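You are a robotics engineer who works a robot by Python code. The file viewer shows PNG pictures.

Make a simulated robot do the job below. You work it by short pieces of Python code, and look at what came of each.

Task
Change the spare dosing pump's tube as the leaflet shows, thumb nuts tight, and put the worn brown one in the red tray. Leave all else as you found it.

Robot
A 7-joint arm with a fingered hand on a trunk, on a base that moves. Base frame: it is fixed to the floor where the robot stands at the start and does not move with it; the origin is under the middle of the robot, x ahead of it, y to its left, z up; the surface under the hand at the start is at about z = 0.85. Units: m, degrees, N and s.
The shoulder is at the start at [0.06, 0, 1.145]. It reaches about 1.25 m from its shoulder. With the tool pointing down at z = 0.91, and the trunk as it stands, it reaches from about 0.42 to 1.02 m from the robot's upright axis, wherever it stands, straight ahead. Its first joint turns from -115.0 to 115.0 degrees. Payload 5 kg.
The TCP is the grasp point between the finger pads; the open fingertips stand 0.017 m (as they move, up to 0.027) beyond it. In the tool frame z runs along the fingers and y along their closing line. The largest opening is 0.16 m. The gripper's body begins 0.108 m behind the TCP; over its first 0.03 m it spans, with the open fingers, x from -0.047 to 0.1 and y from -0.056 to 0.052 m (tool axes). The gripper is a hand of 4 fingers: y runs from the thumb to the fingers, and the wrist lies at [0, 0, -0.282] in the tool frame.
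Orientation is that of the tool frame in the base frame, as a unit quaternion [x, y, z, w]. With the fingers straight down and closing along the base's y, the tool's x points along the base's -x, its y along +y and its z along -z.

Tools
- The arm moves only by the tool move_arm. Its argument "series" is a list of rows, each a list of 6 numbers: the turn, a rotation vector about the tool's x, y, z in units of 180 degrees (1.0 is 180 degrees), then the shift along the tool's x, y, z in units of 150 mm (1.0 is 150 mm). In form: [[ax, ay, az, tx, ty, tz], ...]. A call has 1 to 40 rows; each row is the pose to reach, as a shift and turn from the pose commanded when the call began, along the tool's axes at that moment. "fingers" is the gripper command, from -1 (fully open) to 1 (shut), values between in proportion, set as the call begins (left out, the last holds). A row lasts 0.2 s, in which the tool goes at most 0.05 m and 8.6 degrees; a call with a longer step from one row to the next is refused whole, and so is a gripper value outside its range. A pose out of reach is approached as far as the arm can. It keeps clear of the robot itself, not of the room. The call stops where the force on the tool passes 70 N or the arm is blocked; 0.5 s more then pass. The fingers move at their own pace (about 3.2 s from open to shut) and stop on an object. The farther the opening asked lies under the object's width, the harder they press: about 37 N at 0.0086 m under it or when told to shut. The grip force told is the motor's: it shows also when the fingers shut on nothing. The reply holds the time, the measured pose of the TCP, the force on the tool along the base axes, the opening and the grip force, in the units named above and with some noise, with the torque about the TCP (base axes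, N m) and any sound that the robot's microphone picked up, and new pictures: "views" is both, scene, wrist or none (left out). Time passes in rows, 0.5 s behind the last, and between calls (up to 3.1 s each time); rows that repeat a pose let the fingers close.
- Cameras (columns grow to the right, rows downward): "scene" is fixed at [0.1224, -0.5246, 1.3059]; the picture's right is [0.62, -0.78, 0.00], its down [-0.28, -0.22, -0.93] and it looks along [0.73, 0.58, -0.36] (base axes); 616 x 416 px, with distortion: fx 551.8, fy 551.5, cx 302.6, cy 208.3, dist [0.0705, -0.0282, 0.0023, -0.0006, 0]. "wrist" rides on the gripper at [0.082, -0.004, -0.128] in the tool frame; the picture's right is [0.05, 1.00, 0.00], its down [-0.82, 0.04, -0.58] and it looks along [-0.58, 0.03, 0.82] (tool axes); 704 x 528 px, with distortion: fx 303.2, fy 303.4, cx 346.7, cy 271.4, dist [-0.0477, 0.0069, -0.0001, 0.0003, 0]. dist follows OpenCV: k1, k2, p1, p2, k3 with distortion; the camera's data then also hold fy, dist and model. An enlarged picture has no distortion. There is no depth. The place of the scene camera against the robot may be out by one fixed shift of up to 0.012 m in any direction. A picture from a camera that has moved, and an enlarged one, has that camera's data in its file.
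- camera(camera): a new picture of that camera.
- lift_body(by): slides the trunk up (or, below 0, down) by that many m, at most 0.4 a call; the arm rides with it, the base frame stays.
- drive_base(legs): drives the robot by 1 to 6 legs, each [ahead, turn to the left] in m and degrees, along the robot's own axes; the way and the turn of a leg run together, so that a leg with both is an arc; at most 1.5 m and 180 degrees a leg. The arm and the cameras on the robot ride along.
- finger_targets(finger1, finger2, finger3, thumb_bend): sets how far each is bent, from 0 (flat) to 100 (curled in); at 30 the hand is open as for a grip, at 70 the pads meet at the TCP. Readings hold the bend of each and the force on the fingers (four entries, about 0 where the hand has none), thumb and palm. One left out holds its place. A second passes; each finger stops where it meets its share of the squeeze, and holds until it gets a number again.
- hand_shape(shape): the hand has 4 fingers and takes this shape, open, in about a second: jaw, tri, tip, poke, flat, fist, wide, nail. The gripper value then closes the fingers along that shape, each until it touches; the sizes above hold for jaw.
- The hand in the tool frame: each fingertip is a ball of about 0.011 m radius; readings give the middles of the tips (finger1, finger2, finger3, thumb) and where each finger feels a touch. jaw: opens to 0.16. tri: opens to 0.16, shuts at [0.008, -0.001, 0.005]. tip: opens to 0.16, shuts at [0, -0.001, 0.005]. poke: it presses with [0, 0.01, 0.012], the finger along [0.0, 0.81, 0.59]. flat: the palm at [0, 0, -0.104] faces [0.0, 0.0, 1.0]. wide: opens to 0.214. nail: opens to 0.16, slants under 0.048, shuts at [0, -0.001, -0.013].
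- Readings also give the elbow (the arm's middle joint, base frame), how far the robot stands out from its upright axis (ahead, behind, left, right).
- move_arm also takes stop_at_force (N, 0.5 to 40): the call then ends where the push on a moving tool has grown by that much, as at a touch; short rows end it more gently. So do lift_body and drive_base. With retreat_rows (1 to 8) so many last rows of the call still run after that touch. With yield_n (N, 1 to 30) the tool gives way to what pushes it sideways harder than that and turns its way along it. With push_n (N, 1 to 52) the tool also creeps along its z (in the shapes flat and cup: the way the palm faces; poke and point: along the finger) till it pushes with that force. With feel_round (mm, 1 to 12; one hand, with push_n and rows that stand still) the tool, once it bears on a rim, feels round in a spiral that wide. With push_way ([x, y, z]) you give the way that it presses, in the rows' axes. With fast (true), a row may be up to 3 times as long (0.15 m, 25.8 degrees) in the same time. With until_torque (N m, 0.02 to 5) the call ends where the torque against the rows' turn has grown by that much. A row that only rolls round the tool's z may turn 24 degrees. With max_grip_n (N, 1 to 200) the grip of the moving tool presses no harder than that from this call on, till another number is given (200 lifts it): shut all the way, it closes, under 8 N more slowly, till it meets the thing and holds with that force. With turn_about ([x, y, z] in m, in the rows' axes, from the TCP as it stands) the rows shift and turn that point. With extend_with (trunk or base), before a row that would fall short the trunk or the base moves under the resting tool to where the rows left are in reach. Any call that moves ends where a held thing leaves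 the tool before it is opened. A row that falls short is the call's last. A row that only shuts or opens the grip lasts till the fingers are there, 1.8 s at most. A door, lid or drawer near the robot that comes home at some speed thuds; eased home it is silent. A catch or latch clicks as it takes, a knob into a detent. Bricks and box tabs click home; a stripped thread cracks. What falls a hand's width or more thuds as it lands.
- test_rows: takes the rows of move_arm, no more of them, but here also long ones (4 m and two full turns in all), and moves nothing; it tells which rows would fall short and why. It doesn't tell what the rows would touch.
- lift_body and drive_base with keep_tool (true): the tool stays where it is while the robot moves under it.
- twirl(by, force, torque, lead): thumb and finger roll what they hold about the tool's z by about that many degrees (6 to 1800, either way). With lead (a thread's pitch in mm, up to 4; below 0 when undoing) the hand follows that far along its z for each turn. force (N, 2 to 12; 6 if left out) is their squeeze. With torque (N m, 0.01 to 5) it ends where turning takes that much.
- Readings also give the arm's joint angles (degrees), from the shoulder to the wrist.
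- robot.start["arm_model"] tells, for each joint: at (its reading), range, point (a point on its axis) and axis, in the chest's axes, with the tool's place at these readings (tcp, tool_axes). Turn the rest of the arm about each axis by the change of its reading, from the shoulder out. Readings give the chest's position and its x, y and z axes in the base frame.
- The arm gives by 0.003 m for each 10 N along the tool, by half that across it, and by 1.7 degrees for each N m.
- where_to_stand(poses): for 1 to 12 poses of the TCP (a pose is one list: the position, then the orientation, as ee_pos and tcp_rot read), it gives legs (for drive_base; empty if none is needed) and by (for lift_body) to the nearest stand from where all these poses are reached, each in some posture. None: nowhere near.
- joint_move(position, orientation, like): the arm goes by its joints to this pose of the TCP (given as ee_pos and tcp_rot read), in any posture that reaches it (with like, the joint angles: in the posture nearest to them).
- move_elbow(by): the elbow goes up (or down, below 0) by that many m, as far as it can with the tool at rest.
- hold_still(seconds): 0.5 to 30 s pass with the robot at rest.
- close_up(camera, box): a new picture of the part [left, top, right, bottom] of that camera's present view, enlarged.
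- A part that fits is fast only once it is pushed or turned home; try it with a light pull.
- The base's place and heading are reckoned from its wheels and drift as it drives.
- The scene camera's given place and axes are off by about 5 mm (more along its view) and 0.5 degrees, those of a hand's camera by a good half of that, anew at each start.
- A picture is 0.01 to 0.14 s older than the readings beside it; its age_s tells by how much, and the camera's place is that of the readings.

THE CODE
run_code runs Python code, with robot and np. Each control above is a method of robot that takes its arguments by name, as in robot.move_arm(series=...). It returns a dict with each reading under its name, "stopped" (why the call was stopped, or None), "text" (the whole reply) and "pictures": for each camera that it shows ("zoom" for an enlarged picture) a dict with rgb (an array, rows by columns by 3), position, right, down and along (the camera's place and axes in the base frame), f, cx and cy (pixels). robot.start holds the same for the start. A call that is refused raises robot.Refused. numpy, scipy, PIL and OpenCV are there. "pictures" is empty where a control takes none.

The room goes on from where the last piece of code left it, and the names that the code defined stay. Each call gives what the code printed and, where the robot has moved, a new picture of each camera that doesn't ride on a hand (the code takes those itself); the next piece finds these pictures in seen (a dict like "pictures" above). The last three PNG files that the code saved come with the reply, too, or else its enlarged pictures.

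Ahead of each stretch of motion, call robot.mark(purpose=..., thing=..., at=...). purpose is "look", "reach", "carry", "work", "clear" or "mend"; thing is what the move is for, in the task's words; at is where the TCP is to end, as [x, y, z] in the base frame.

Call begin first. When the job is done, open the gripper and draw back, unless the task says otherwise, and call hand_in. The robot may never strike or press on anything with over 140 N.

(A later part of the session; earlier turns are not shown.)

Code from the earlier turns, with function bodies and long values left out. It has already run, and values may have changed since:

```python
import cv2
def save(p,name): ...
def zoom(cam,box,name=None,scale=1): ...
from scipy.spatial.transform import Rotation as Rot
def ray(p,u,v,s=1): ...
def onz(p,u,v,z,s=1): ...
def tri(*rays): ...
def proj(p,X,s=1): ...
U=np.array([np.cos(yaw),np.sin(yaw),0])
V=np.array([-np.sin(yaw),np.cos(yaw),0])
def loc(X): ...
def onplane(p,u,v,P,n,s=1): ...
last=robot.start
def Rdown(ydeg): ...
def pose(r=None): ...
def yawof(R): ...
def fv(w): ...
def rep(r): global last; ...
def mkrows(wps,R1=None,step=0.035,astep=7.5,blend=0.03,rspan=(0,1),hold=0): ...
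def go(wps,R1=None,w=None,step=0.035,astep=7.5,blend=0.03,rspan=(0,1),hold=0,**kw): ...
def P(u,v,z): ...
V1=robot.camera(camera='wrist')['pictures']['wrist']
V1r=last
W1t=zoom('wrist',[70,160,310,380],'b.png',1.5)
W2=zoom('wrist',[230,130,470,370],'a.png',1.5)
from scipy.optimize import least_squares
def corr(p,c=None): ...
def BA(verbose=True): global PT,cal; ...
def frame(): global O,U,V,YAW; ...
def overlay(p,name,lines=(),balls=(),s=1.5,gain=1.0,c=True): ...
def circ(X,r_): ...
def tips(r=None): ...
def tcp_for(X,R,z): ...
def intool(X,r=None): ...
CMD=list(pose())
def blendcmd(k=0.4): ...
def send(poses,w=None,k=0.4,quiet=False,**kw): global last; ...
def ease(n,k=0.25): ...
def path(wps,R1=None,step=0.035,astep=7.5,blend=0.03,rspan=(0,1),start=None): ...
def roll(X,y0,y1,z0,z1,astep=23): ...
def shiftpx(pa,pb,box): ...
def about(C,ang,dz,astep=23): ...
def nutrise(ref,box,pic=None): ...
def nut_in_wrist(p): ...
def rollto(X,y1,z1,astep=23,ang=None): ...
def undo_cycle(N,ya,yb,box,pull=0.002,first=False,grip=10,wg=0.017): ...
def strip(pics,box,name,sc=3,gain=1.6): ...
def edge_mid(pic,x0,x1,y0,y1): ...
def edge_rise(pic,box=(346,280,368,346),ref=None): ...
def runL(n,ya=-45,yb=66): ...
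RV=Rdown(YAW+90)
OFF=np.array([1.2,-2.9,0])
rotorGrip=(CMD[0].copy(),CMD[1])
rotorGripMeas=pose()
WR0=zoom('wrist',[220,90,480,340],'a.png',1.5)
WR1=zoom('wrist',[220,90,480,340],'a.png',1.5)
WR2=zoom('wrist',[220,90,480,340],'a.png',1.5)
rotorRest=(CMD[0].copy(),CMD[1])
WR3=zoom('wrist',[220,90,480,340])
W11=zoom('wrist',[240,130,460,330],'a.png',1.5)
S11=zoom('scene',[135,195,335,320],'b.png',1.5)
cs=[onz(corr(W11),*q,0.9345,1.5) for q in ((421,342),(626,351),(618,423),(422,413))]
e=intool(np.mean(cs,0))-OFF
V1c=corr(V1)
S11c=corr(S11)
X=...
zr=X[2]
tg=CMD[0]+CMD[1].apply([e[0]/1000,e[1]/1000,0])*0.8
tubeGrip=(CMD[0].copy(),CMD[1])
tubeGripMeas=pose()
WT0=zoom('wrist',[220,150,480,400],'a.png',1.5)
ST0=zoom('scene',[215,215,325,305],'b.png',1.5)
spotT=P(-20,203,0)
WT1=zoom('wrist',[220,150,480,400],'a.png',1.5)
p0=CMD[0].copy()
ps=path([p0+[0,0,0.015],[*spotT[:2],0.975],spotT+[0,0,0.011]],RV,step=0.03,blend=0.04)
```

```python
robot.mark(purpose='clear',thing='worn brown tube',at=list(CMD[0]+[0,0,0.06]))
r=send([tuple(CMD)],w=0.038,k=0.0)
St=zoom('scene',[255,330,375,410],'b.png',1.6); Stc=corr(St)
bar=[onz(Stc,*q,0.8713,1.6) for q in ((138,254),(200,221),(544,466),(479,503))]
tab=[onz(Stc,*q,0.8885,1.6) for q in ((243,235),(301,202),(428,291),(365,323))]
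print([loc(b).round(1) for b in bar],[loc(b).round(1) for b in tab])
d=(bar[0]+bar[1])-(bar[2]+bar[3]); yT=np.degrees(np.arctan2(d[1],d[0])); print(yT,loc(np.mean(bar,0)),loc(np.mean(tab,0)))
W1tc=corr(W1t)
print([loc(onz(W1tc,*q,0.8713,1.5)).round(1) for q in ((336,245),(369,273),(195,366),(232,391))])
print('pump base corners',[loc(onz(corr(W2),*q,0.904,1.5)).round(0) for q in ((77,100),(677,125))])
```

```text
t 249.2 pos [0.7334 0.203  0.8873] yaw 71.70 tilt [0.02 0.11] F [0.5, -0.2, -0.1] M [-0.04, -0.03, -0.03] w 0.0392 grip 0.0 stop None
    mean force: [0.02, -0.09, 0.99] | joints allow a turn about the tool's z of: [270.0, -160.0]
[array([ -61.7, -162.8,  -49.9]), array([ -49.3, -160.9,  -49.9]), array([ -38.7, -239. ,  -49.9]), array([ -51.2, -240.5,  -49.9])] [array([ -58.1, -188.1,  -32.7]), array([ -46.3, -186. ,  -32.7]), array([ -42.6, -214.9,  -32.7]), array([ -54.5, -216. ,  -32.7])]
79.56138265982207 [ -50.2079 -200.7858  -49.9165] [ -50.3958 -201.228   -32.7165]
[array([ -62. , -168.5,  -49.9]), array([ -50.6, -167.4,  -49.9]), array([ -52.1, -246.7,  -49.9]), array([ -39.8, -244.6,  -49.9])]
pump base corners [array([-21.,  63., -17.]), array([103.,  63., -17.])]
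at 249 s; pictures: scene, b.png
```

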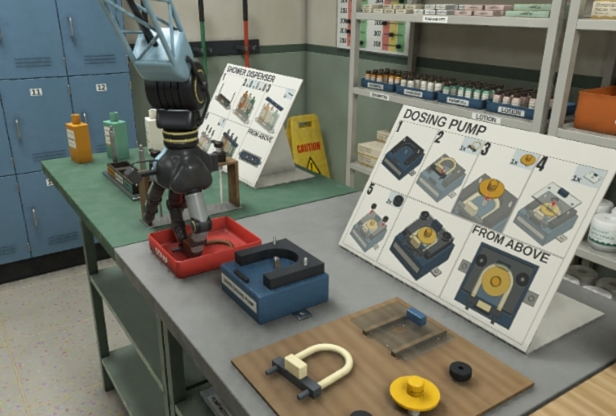

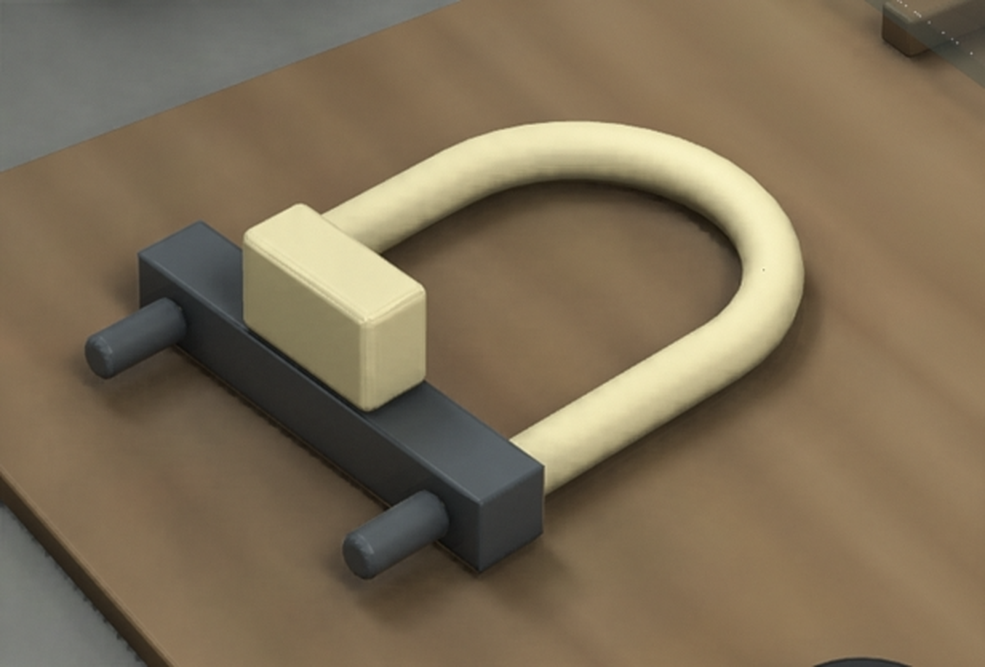

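```python
RT=Rdown(79.6)
TN=P(-50.4,-202,0)+[0.0005,0.0002,0]
tg=tcp_for(TN,RT,0.8905)
robot.mark(purpose='reach',thing='new tube',at=list(tg))
p0=CMD[0].copy()
ps=path([p0+[0,0,0.10],[*tg[:2],0.985],tg+[0,0,0.024]],RT,step=0.04,blend=0.045,rspan=(0.2,0.8))
r=send(ps)
W12=zoom('wrist',[220,150,480,400],'a.png',1.5); W12['tool']=pose()
S12=zoom('scene',[245,300,385,410],'b.png',1.5)
```

```text
t 253.5 pos [ 0.5806 -0.1711  0.9178] yaw 79.79 tilt [-0.14 -0.33] F [-1.1, 0.0, 0.0] M [0.01, 0.0, 0.0] w 0.0386 grip 0.0 stop None
    joints allow a turn about the tool's z of: [330.0, -130.0]
at 253 s; pictures: scene, a.png, b.png
```

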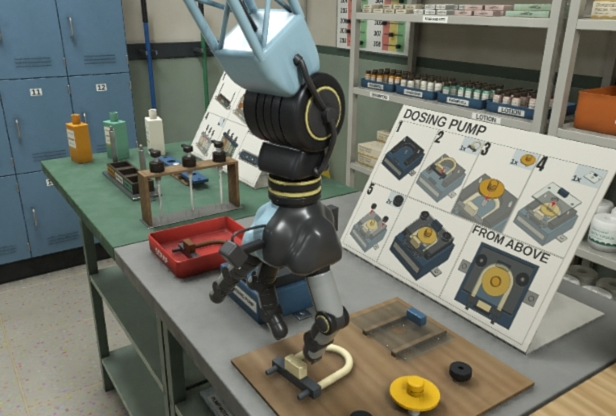

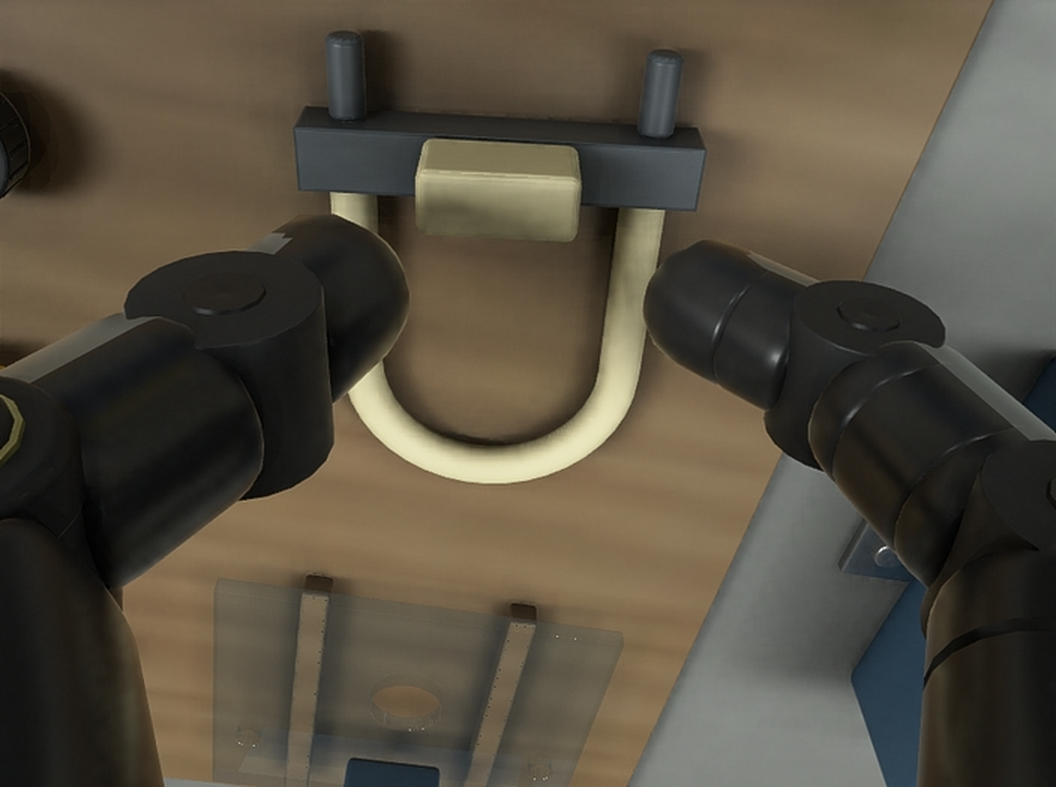

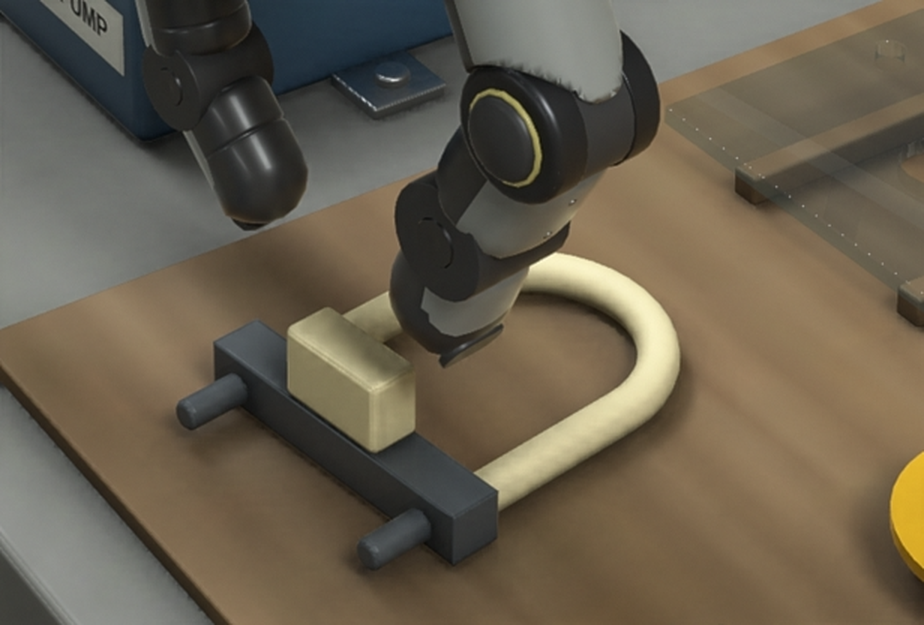

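```python
def toolcam(p):
    q=corr(p); pp,RR=p['tool']; Ri=RR.inv(); t=dict(q)
    t['position']=Ri.apply(q['position']-pp)
    for k in ('right','down','along'): t[k]=Ri.apply(q[k])
    return t
# model axes as the tool's at yaw V: x=-u, y=v, z=down; origin: tab top centre (mm)
def fitpose(p,model,px,s=1.5,free=(0,1,2,5),x0=None):
    t=toolcam(p); M=np.array(model,float)/1000
    base=np.zeros(6) if x0 is None else np.array(x0,float)
    def full(x): f=base.copy(); f[list(free)]=x; return f
    def res(x):
        f=full(x); X=Rot.from_rotvec(np.radians(f[3:])).apply(M)+f[:3]/1000
        return np.concatenate([proj(t,a,s)-b for a,b in zip(X,px)])
    so=least_squares(res,base[list(free)]); return full(so.x).round(2),np.sqrt(np.mean(so.fun**2)).round(2)
tubeM=[(6.2,-39.5,17.6),(6.2,39.5,17.6),(-6.2,39.5,17.6),(-6.2,-39.5,17.6),(5.7,-14.3,0.3),(5.7,14.3,0.3),(-5.7,14.3,0.3),(-5.7,-14.3,0.3)]
print('old hover',fitpose(W11,tubeM[:3]+tubeM[4:],[(266,283),(777,306),(770,379),(421,342),(626,351),(618,423),(422,413)]),pose(last)[0])
print('old grip',fitpose(WT0,tubeM[:2]+tubeM[4:6],[(300,215),(757,230),(442,268),(621,274)]))
fn,er=fitpose(W12,tubeM,[(294,128),(705,150),(697,211),(299,190),(416,174),(581,183),(576,242),(417,233)]); print('new hover',fn,er)
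print(intool(np.mean([onz(corr(W12),*q,0.8885,1.5) for q in ((416,174),(581,183),(576,242),(417,233))],0))-OFF, CMD[0],yawof(CMD[1]))
```

```text
old hover (array([-0.09, -2.93, 25.42,  0.  ,  0.  , -0.39]), np.float64(1.49)) [ 0.5806 -0.1711  0.9178]
old grip (array([-2.03,  0.12,  2.5 ,  0.  ,  0.  , -0.98]), np.float64(1.11))
new hover [ 3.58 -7.78 28.76  0.    0.    0.2 ] 1.03
[ 2.2452 -4.9288 29.3538] [ 0.5793 -0.1715  0.9158] 79.67504738466593
at 253 s; pictures: none, as the robot has not moved
```

```python
tg=CMD[0]+CMD[1].apply([0.0029,-0.0052,0]); tg[2]=CMD[0][2]-0.0258
r=send(path([tg+[0,0,0.016],tg],RT,step=0.008,blend=0.006),stop_at_force=3,k=0.2)
r=send([tuple(CMD)],w=0.010,max_grip_n=25,k=0.0)
print(last['finger forces'],last['fingertips'])
WN0=zoom('wrist',[220,150,480,400],'a.png',1.5); WN0['tool']=pose()
SN0=zoom('scene',[245,300,385,410],'b.png',1.5)
```

```text
t 255.1 pos [ 0.5759 -0.1777  0.8917] yaw 79.79 tilt [-0.26 -0.32] F [0.3, -0.4, -0.8] M [0.04, 0.0, 0.0] w 0.0386 grip 0.1 stop None
    joints allow a turn about the tool's z of: [330.0, -130.0]
t 256.4 pos [ 0.5761 -0.1775  0.8917] yaw 79.79 tilt [-0.14 -0.33] F [-0.6, -0.6, 0.7] M [0.01, 0.02, 0.0] w 0.0262 grip 25.4 stop None
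    mean force: [-0.08, -0.23, 0.12] | touch: [-, [0.0007, 0.0154, 0.0064], -, [-0.0003, -0.0155, 0.0024]] | joints allow a turn about the tool's z of: [330.0, -130.0]
[0.0, 24.0, 0.1, 0.0, 24.0, 0.0] [[0.0302, 0.1117, -0.0049], [-0.0001, 0.0219, 0.0065], [-0.0294, 0.111, -0.0029], [-0.0004, -0.0254, 0.0036]]
at 256 s; pictures: scene, a.png, b.png
```

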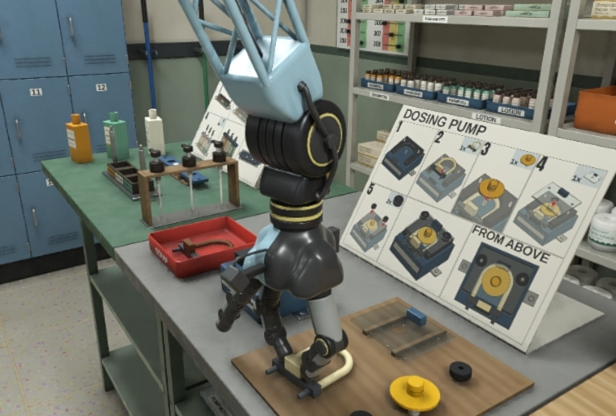

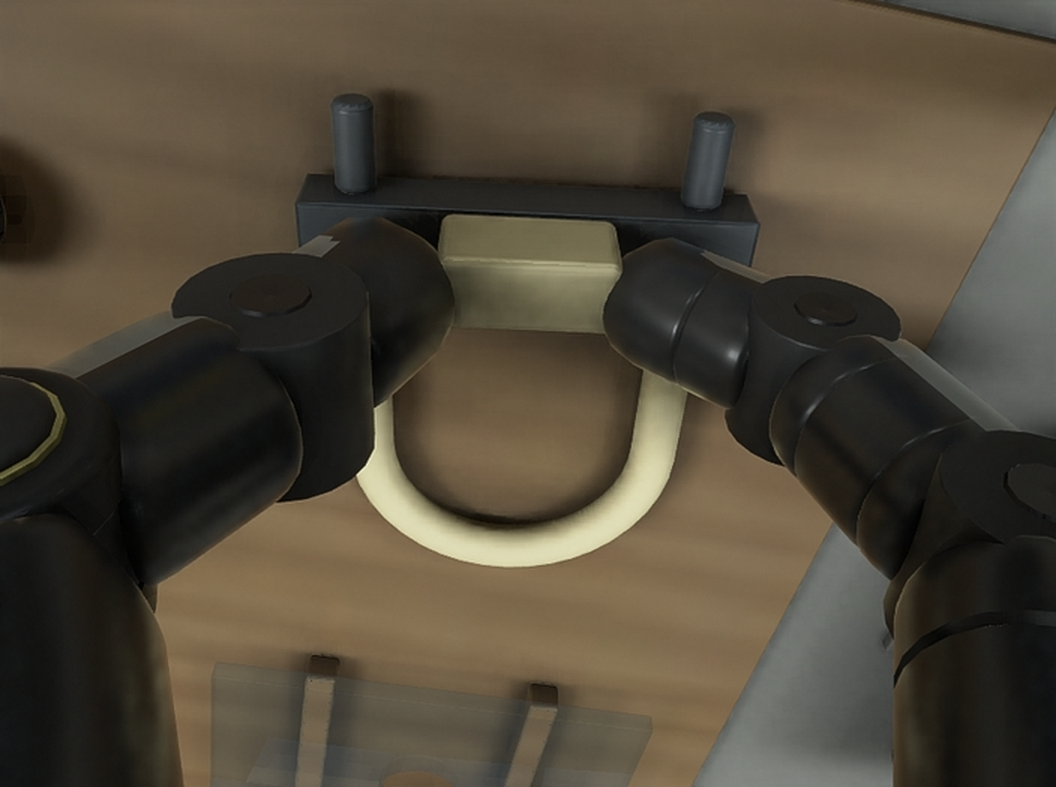

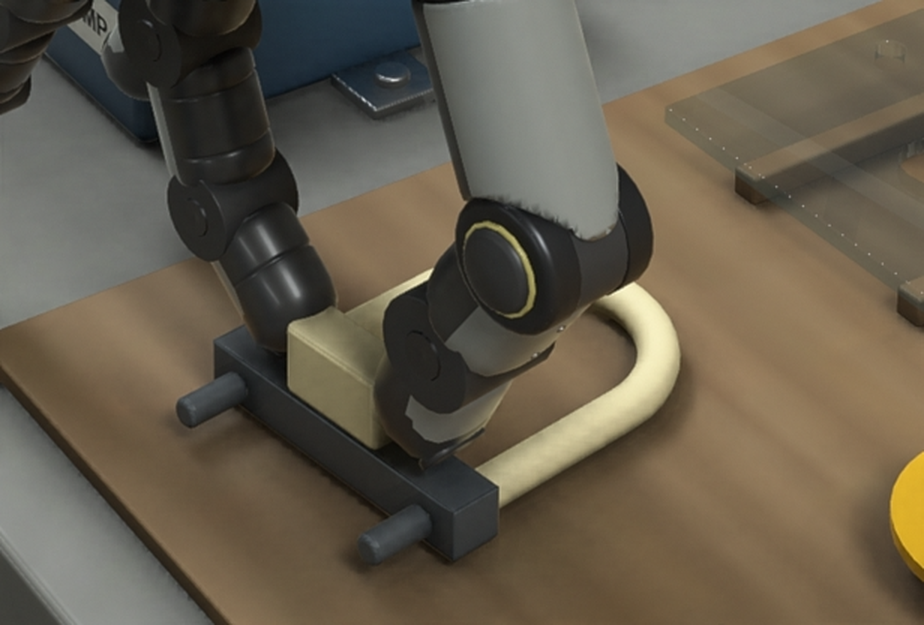

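```python
tgT=tubeGrip[0]+RV.apply([-0.001,0,0])
robot.mark(purpose='carry',thing='new tube',at=list(tgT))
p0=CMD[0].copy()
ps=path([p0+[0,0,0.10],[*tgT[:2],0.992],tgT+[0,0,0.022]],RV,step=0.032,blend=0.03,rspan=(0.2,0.8))
r=send(ps,k=0.0)
WN1=zoom('wrist',[220,150,480,400],'a.png',1.5); WN1['tool']=pose()
SN1=zoom('scene',[215,205,325,305],'b.png',1.5)
print(tubeGrip[0],tubeGripMeas[0])
```

```text
t 259.7 pos [0.6817 0.0047 0.9599] yaw 72.17 tilt [ 0.23 -0.04] F [0.1, -0.9, -0.2] M [0.03, 0.03, 0.01] w 0.0257 grip 25.1 stop None
    touch: [-, [-0.0003, 0.0146, 0.0053], -, [0.0, -0.0151, 0.0031]] | joints allow a turn about the tool's z of: [290.0, -150.0]
[0.6807 0.0049 0.9359] [0.6807 0.0051 0.9356]
at 260 s; pictures: scene, a.png, b.png
```

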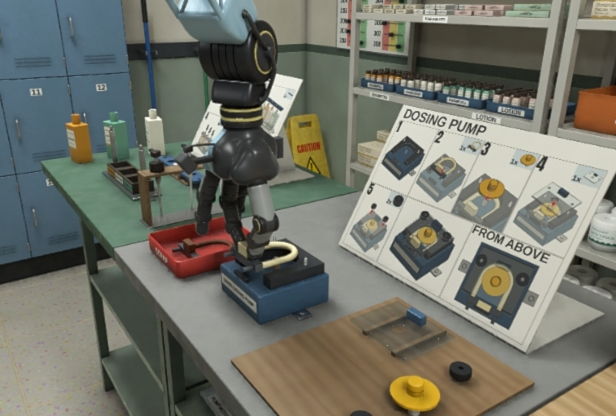

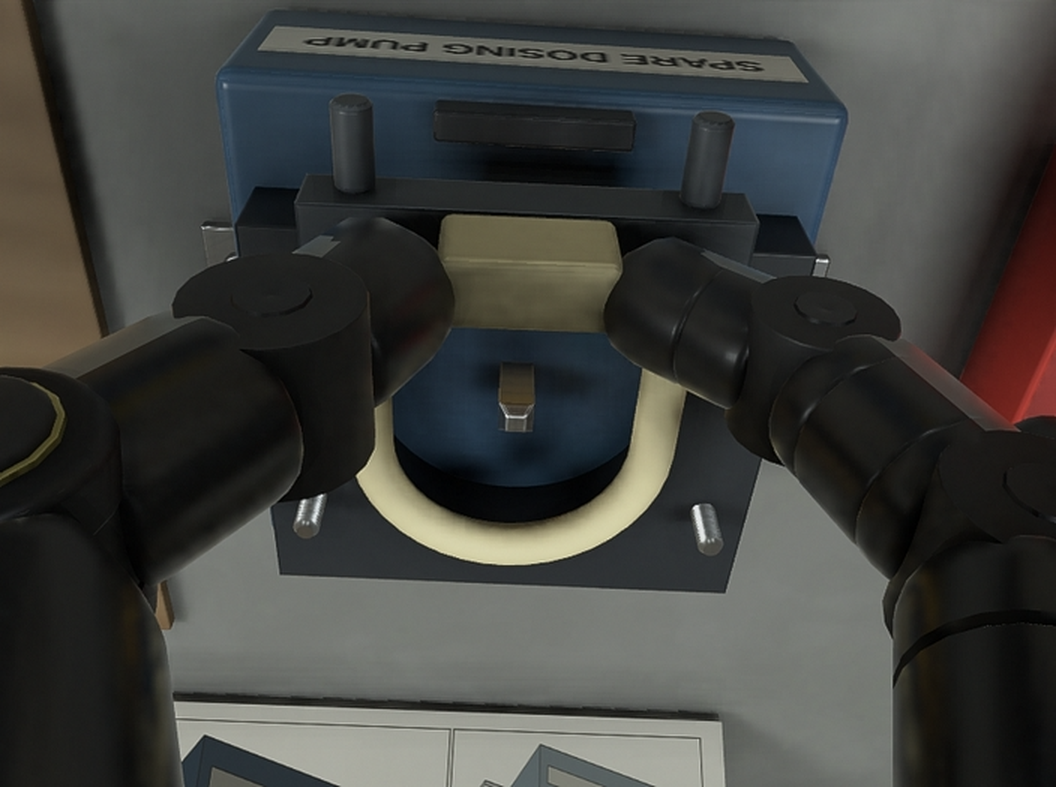

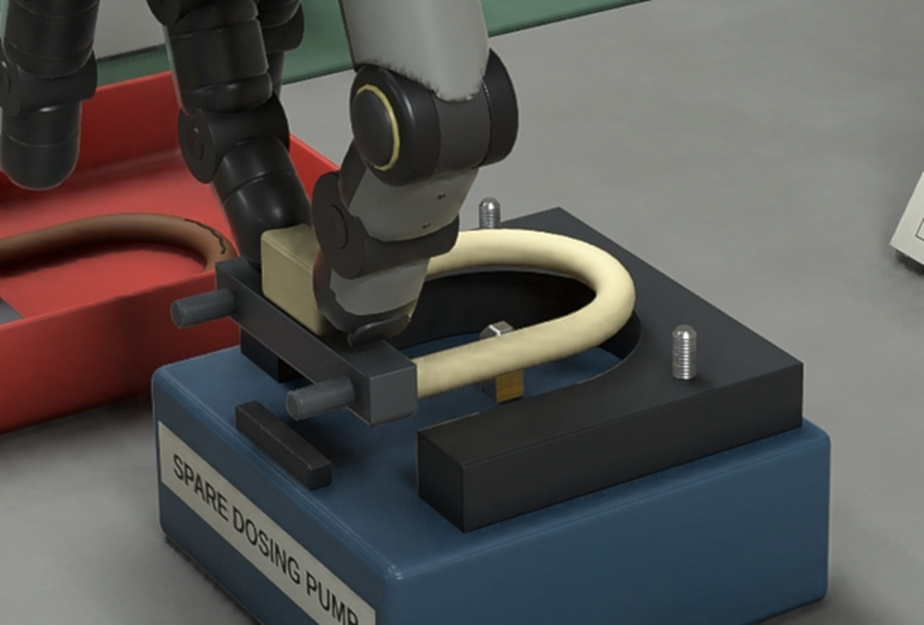

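```python
def pm(pts): return [(-u,v,-z) for u,v,z in pts]
F={'sR':(69,-46.3,13),'sL':(69,46.3,13),'BR':(97,-57.3,0),'BL':(97,57.3,0),'FRb':(0,-57.3,-17.1),'FLb':(0,57.3,-17.1),'FR':(0,-57.3,0),'FL':(0,57.3,0),'sh':(44.6,0,0),'kn':(44.6,0,13.1)}
def fitpump(p,d,free=(0,1,2,3,4,5),s=1.5):
    return fitpose(p,pm([F[k] for k in d]),list(d.values()),s,free,x0=[0,0,20,0,0,0])
def rel(fp,ft):
    Rp=Rot.from_rotvec(np.radians(fp[3:])); Rt=Rot.from_rotvec(np.radians(ft[3:]))
    d=Rp.inv().apply(ft[:3]-fp[:3]); return np.array([-d[0],d[1],-d[2]]).round(2),np.degrees((Rp.inv()*Rt).as_rotvec()).round(2)
tm=[(6.2,-39.5,17.6),(6.2,39.5,17.6),(6.2,-39.5,30),(6.2,39.5,30),(5.7,-14.3,0.3),(5.7,14.3,0.3)]
for free in ((0,1,2,5),(0,1,2,3,4,5)):
    a,ea=fitpump(WT0,dict(sR=(286,608),sL=(727,623),sh=(515,492),BR=(261,649),BL=(744,665),FRb=(227,240),FLb=(823,267)),free)
    b,eb=fitpump(WN1,dict(sR=(305,530),sL=(710,547),sh=(516,424),BR=(280,574),BL=(726,592),FRb=(253,187),FLb=(798,216),FR=(236,226),FL=(813,256)),free)
    ta,e1=fitpose(WT0,tm,[(300,215),(757,230),(309,182),(745,199),(442,268),(621,274)])
    tb,e2=fitpose(WN1,tm,[(296,203),(757,222),(306,174),(745,194),(439,259),(620,267)])
    print(a,ea,b,eb,ta,e1,tb,e2); print('old',rel(a,ta),'new',rel(b,tb))
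# scene check: bar's right end, old seated against new hovering
for nm,pic,q in (('old',ST0,[(365,441),(418,427),(367,495)]),('new',SN1,[(370,375),(417,361),(372,426)])):
    print(nm,[loc(onplane(corr(pic),*x,P(0,-39.7,0),V,1.5)).round(1) for x in q])
```

```text
[-8.87  0.29 15.25  0.    0.   -0.08] 2.01 [-7.76 -1.72 41.08  0.    0.    0.21] 1.79 [-1.49 -0.01  1.51  0.    0.   -0.83] 1.57 [ 1.12 -2.45  4.47  0.    0.   -0.36] 1.42
old (array([-7.38, -0.29, 13.74]), array([ 0.  ,  0.  , -0.75])) new (array([-8.88, -0.76, 36.61]), array([ 0.  ,  0.  , -0.57]))
[-8.94  0.33 16.1   0.03 -0.73 -0.06] 1.82 [-7.81 -1.66 41.47  0.1  -0.39  0.25] 1.72 [-1.49 -0.01  1.51  0.    0.   -0.83] 1.57 [ 1.12 -2.45  4.47  0.    0.   -0.36] 1.42
old (array([-7.26, -0.34, 14.68]), array([-0.04,  0.73, -0.77])) new (array([-8.67, -0.89, 37.06]), array([-0.1 ,  0.39, -0.61]))
old [array([-14.2, -39.7,  -1.8]), array([ -1.3, -39.7,  -2.3]), array([-14.1, -39.7, -14.7])]
new [array([-14.7, -39.7,  20.4]), array([ -2.1, -39.7,  20.5]), array([-14.6, -39.7,   7.1])]
at 260 s; pictures: none, as the robot has not moved
```

```python
tg=CMD[0]+U*0.001+V*0.0004; z0=pose()[0][2]; tg[2]=CMD[0][2]-0.026
r=send(path([tg+[0,0,0.023],tg],RV,step=0.004,blend=0.002),stop_at_force=5,k=0.0)
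print('sank',z0-pose()[0][2])
WN2=zoom('wrist',[220,150,480,400],'a.png',1.5); WN2['tool']=pose()
SN2=zoom('scene',[215,215,325,305],'b.png',1.5)
```

```text
t 261.6 pos [0.6842 0.0044 0.9345] yaw 72.17 tilt [ 0.21 -0.15] F [0.4, 0.5, 2.3] M [0.03, -0.01, 0.0] w 0.0257 grip 24.9 stop None
    touch: [-, [-0.0006, 0.0156, 0.0064], -, [-0.0001, -0.0151, 0.003]] | joints allow a turn about the tool's z of: [290.0, -150.0]
sank 0.025399999999999978
at 262 s; pictures: scene, a.png, b.png
```

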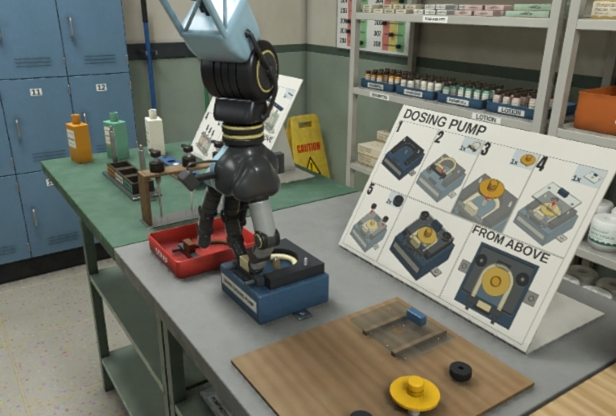

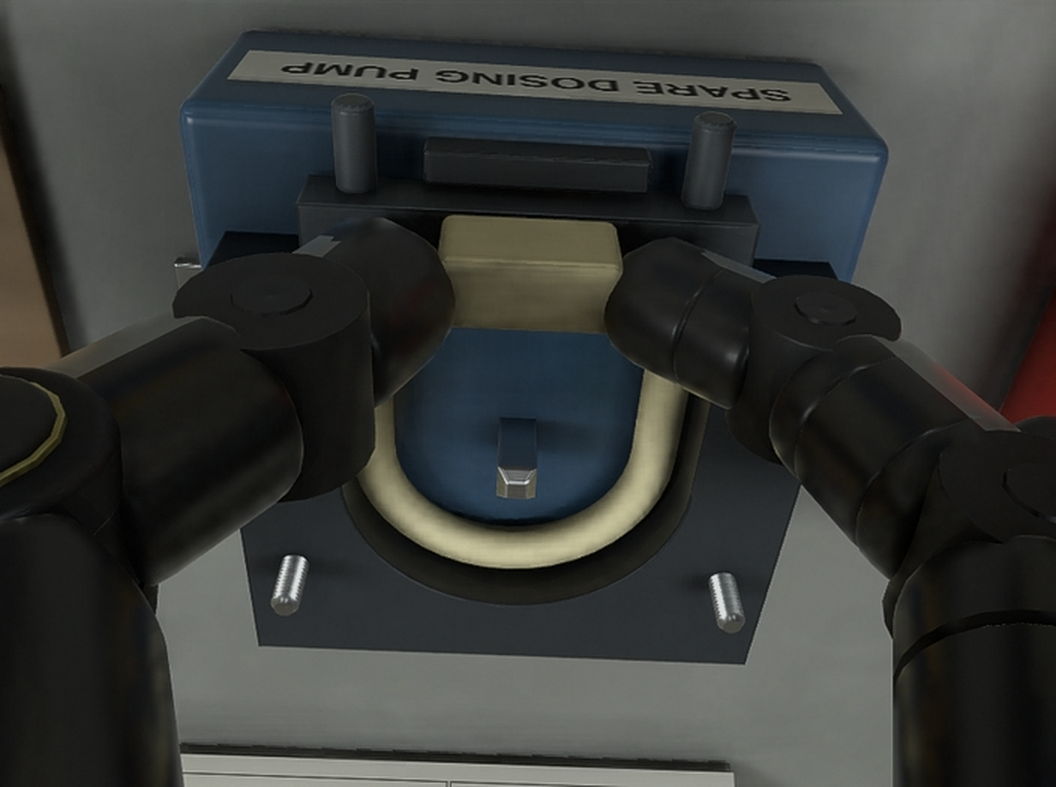

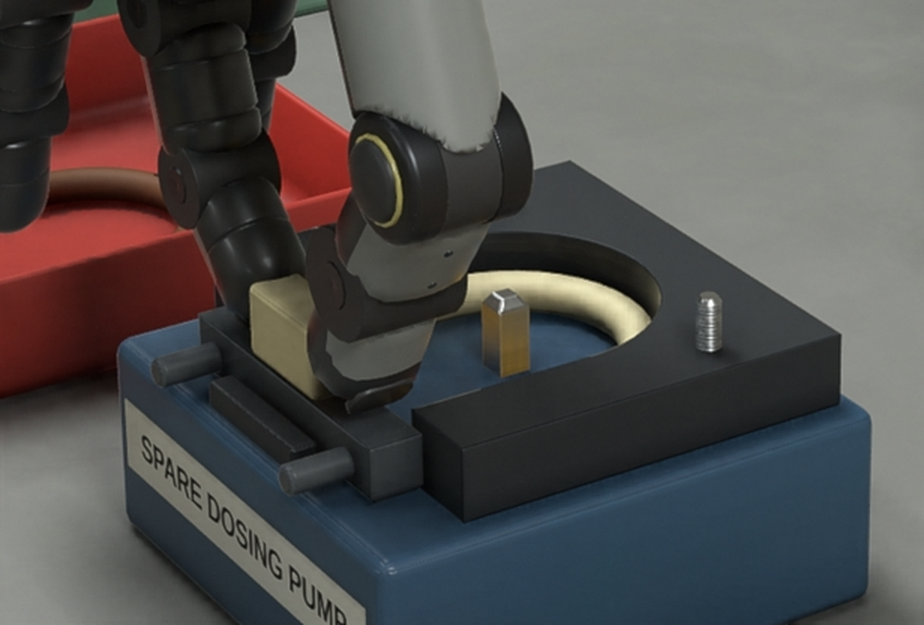

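```python
robot.mark(purpose='clear',thing='new tube',at=list(CMD[0]+[0,0,0.05]))
r=send([(CMD[0]+[0,0,0.0008],CMD[1])]*2,w=0.037,k=0.0)
tg=rotorRest[0].copy()
robot.mark(purpose='reach',thing='rotor',at=list(tg))
p0=CMD[0].copy()
ps=path([p0+[0,0,0.05],[*P(30,-200,0)[:2],0.985],tg+[0,0,0.06],tg+[0,0,0.024]],RV,step=0.035)
r=send(ps,k=0.0)
W13=zoom('wrist',[220,90,480,340],'a.png',1.5); W13['tool']=pose()
S13=zoom('scene',[215,215,325,305],'b.png',1.5)
S13r=zoom('scene',[360,335,470,416],'c.png',1.5)
```

```text
t 263.2 pos [0.6844 0.0044 0.9342] yaw 72.17 tilt [ 0.21 -0.15] F [-0.1, 0.0, 0.9] M [0.02, 0.05, -0.01] w 0.0368 grip 0.1 stop None
    joints allow a turn about the tool's z of: [290.0, -150.0]
t 266.6 pos [ 0.6385 -0.3113  0.9209] yaw 72.05 tilt [ 0.23 -0.04] F [-0.1, -0.1, 0.1] M [-0.02, 0.0, 0.02] w 0.0379 grip 0.0 stop None
    joints allow a turn about the tool's z of: [320.0, -120.0]
at 267 s; pictures: scene, a.png, b.png, c.png
```

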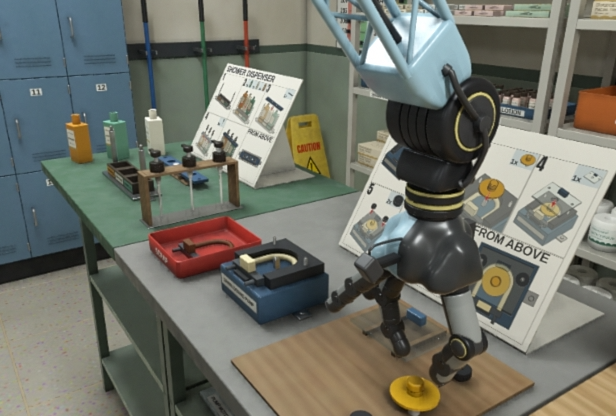

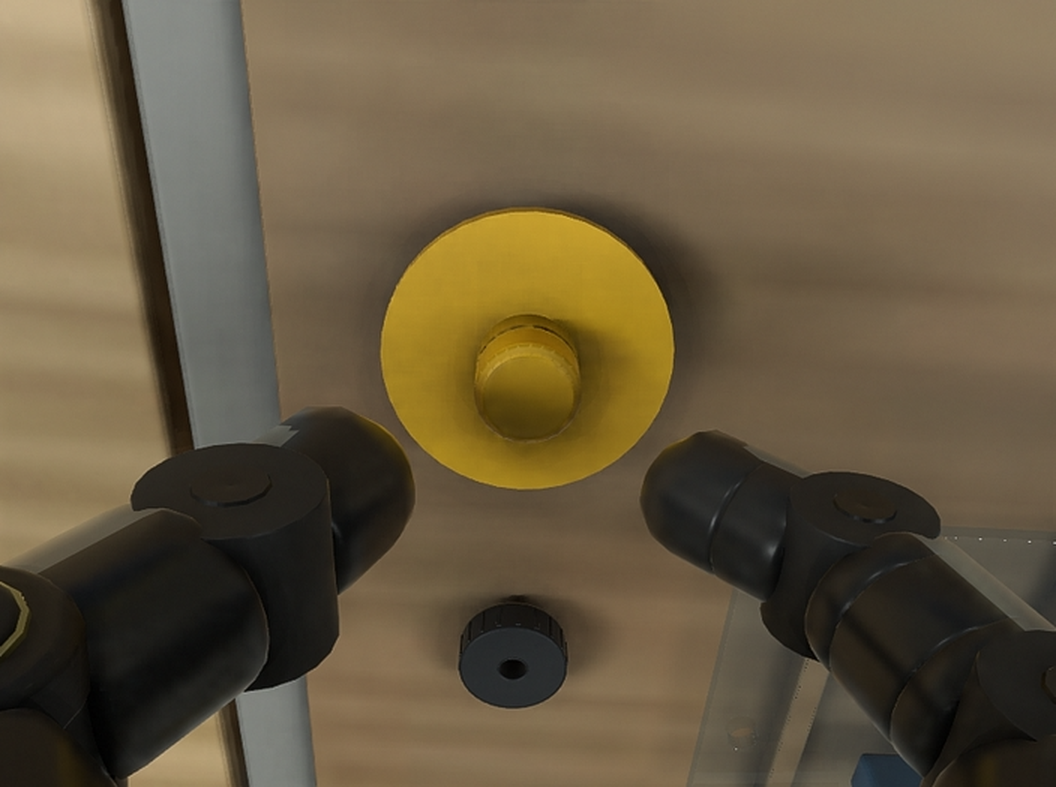

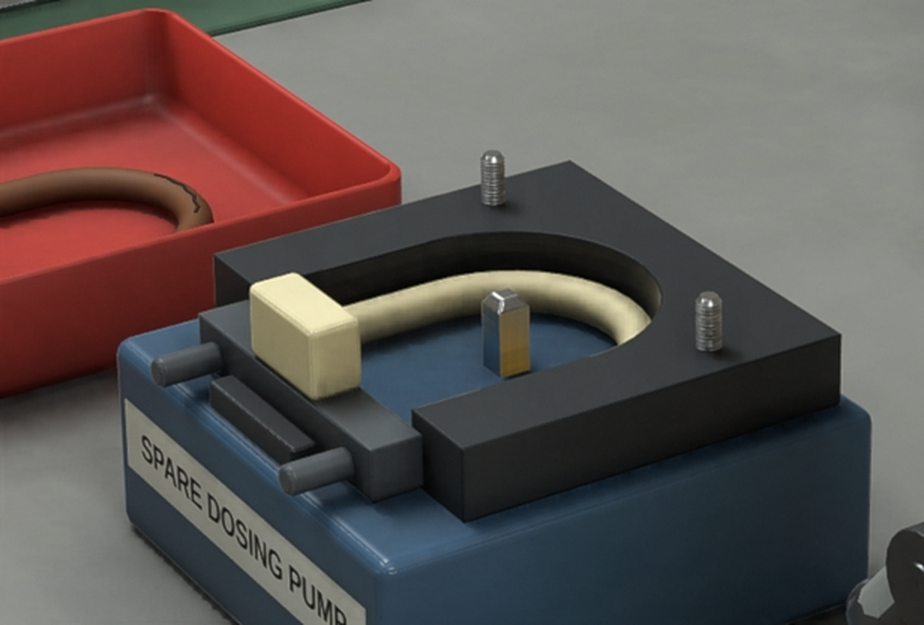

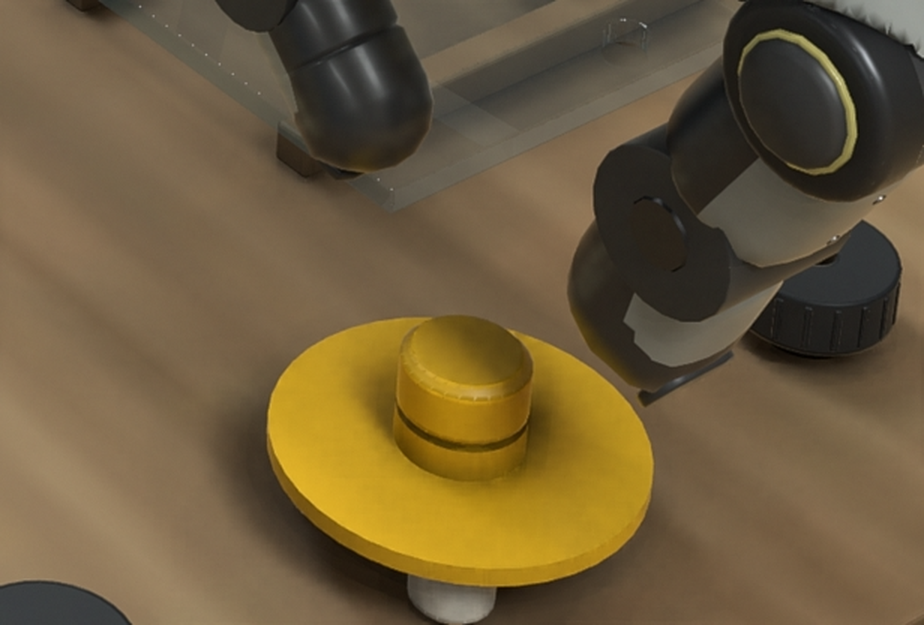

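```python
def ymask(p):
    im=cv2.resize(p['rgb'],None,fx=1.5,fy=1.5,interpolation=cv2.INTER_CUBIC).astype(float)
    return ((im[...,0]-im[...,2])>0.62*im[...,0])&(im[...,1]>0.62*im[...,0])&(im[...,0]>60)
def disc_fit(p,ymax=None,Rr=0.0285):
    m=ymask(p).astype(np.uint8); m=cv2.morphologyEx(m,cv2.MORPH_CLOSE,np.ones((5,5),np.uint8))
    c=max(cv2.findContours(m,cv2.RETR_EXTERNAL,cv2.CHAIN_APPROX_NONE)[0],key=cv2.contourArea)[:,0].astype(float)
    hull=cv2.convexHull(c.astype(np.float32))[:,0]
    t=toolcam(p); rays=[ray(t,*h,1.5) for h in hull]
    def res(x):
        return [np.linalg.norm((o+d*(x[2]/1000-o[2])/d[2])[:2]*1000-x[:2])-Rr*1000 for o,d in rays]
    so=least_squares(res,[0,0,25],loss='cauchy',f_scale=0.3); return so.x.round(2),np.median(np.abs(so.fun)).round(2)
for nm,p in (('WR0',WR0),('WR1',WR1),('WR2',WR2),('WR3',WR3),('W13',W13)): print(nm,disc_fit(p))
d=disc_fit(W13)[0]-disc_fit(WR1)[0]; print(d)
```

```text
WR0 (array([ 2.23, -4.31, 18.57]), np.float64(0.11))
WR1 (array([ 1.89, -1.5 , 16.88]), np.float64(0.14))
WR2 (array([ 3.98, -0.9 , 17.42]), np.float64(0.19))
WR3 (array([ 3.94, -1.17, 17.56]), np.float64(0.14))
W13 (array([ 5.59, -3.  , 45.5 ]), np.float64(0.1))
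[ 3.7  -1.5  28.62]
at 267 s; pictures: none, as the robot has not moved
```

```python
def tpt(p,u,v,zmm,s=1.5):
    o,d=ray(toolcam(p),u,v,s); return (o+d*(zmm/1000-o[2])/d[2])*1000
a=tpt(WR2,528,481,3.0); b=tpt(W13,527,395,30.7); print(a,b,b-a)
e=b-a+np.array([1.0,0,0])   # the first grip read about 1.5 mm off in x
e[:2]=np.clip(e[:2],-4,4)
tg=CMD[0]+CMD[1].apply([e[0]/1000,e[1]/1000,0]); tg[2]=CMD[0][2]-0.0265
print(tg,rotorRest[0])
r=send(path([tg+[0,0,0.014],tg],RV,step=0.008,blend=0.006),w=0.028,stop_at_force=3,k=0.0)
r=send([tuple(CMD)],w=0.0,max_grip_n=25,k=0.0)
print(last['finger forces'],last['fingertips'])
WR4=zoom('wrist',[220,90,480,340],'a.png',1.5); WR4['tool']=pose()
SR4=zoom('scene',[360,335,470,416],'c.png',1.5)
```

```text
[ 3.2459 -1.0711  3.    ] [ 5.4787 -2.9579 30.7   ] [ 2.2328 -1.8868 27.7   ]
[ 0.6324 -0.3115  0.891 ] [ 0.6361 -0.3107  0.8935]
t 268.2 pos [ 0.6346 -0.3119  0.8933] yaw 72.17 tilt [ 0.23 -0.04] F [0.2, 0.3, 0.2] M [-0.01, 0.07, 0.02] w 0.0298 grip 0.1 stop None
    joints allow a turn about the tool's z of: [320.0, -120.0]
t 269.7 pos [ 0.6346 -0.3119  0.8935] yaw 72.17 tilt [ 0.21 -0.15] F [0.2, -0.5, 0.5] M [-0.03, -0.01, 0.01] w 0.0159 grip 24.8 stop None
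    mean force: [0.01, -0.14, 0.03] | touch: [-, [0.0017, 0.0099, 0.0065], -, [0.001, -0.0094, 0.0065]] | joints allow a turn about the tool's z of: [320.0, -120.0]
[0.0, 21.3, 0.0, 0.0, 20.6, 0.0] [[0.0296, 0.113, -0.0063], [-0.0003, 0.0169, 0.0049], [-0.0303, 0.1121, -0.0054], [-0.0001, -0.0189, 0.003]]
at 270 s; pictures: scene, a.png, c.png
```

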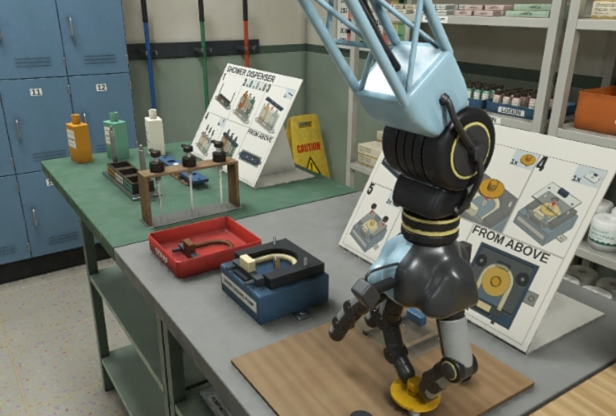

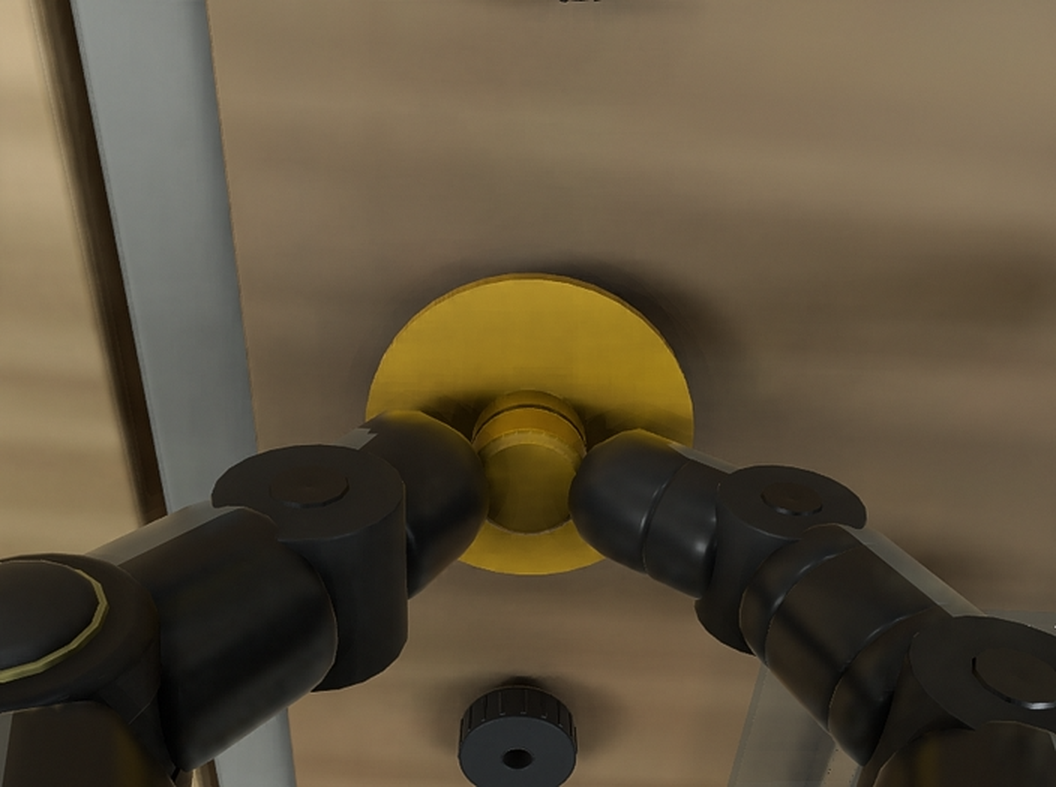

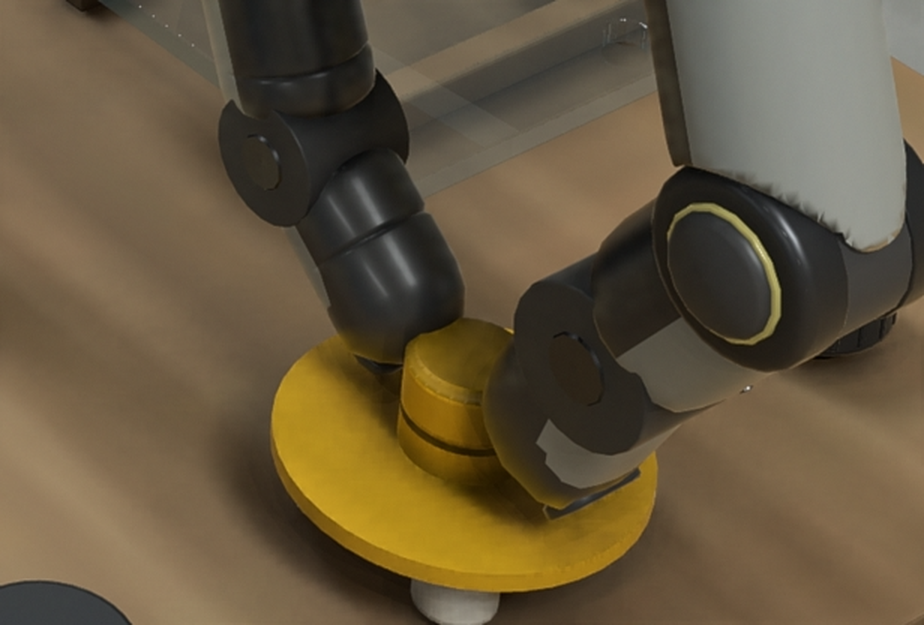

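```python
tgR=rotorGrip[0]+RV.apply([0.001,0,0])
robot.mark(purpose='carry',thing='rotor',at=list(tgR))
p0=CMD[0].copy()
ps=path([p0+[0,0,0.075],[*P(46,-120,0)[:2],0.992],[*tgR[:2],0.99],tgR+[0,0,0.022]],RV,step=0.032,blend=0.03)
r=send(ps,k=0.0)
WR5=zoom('wrist',[220,90,480,340],'a.png',1.5); WR5['tool']=pose()
SR5=zoom('scene',[240,205,315,285],'b.png',1.5)
print(rotorGrip[0],rotorGripMeas[0],CMD[0])
```

```text
t 273.7 pos [ 0.7328 -0.008   0.9615] yaw 72.17 tilt [ 0.23 -0.04] F [0.5, 0.0, 0.0] M [-0.02, 0.0, -0.04] w 0.0159 grip 25.4 stop None
    touch: [-, [0.0011, 0.01, 0.0072], -, [0.0008, -0.0101, 0.0068]] | joints allow a turn about the tool's z of: [290.0, -150.0]
[ 0.7336 -0.0101  0.9369] [ 0.7344 -0.0095  0.9384] [ 0.7326 -0.0097  0.9589]
at 274 s; pictures: scene, a.png, b.png
```

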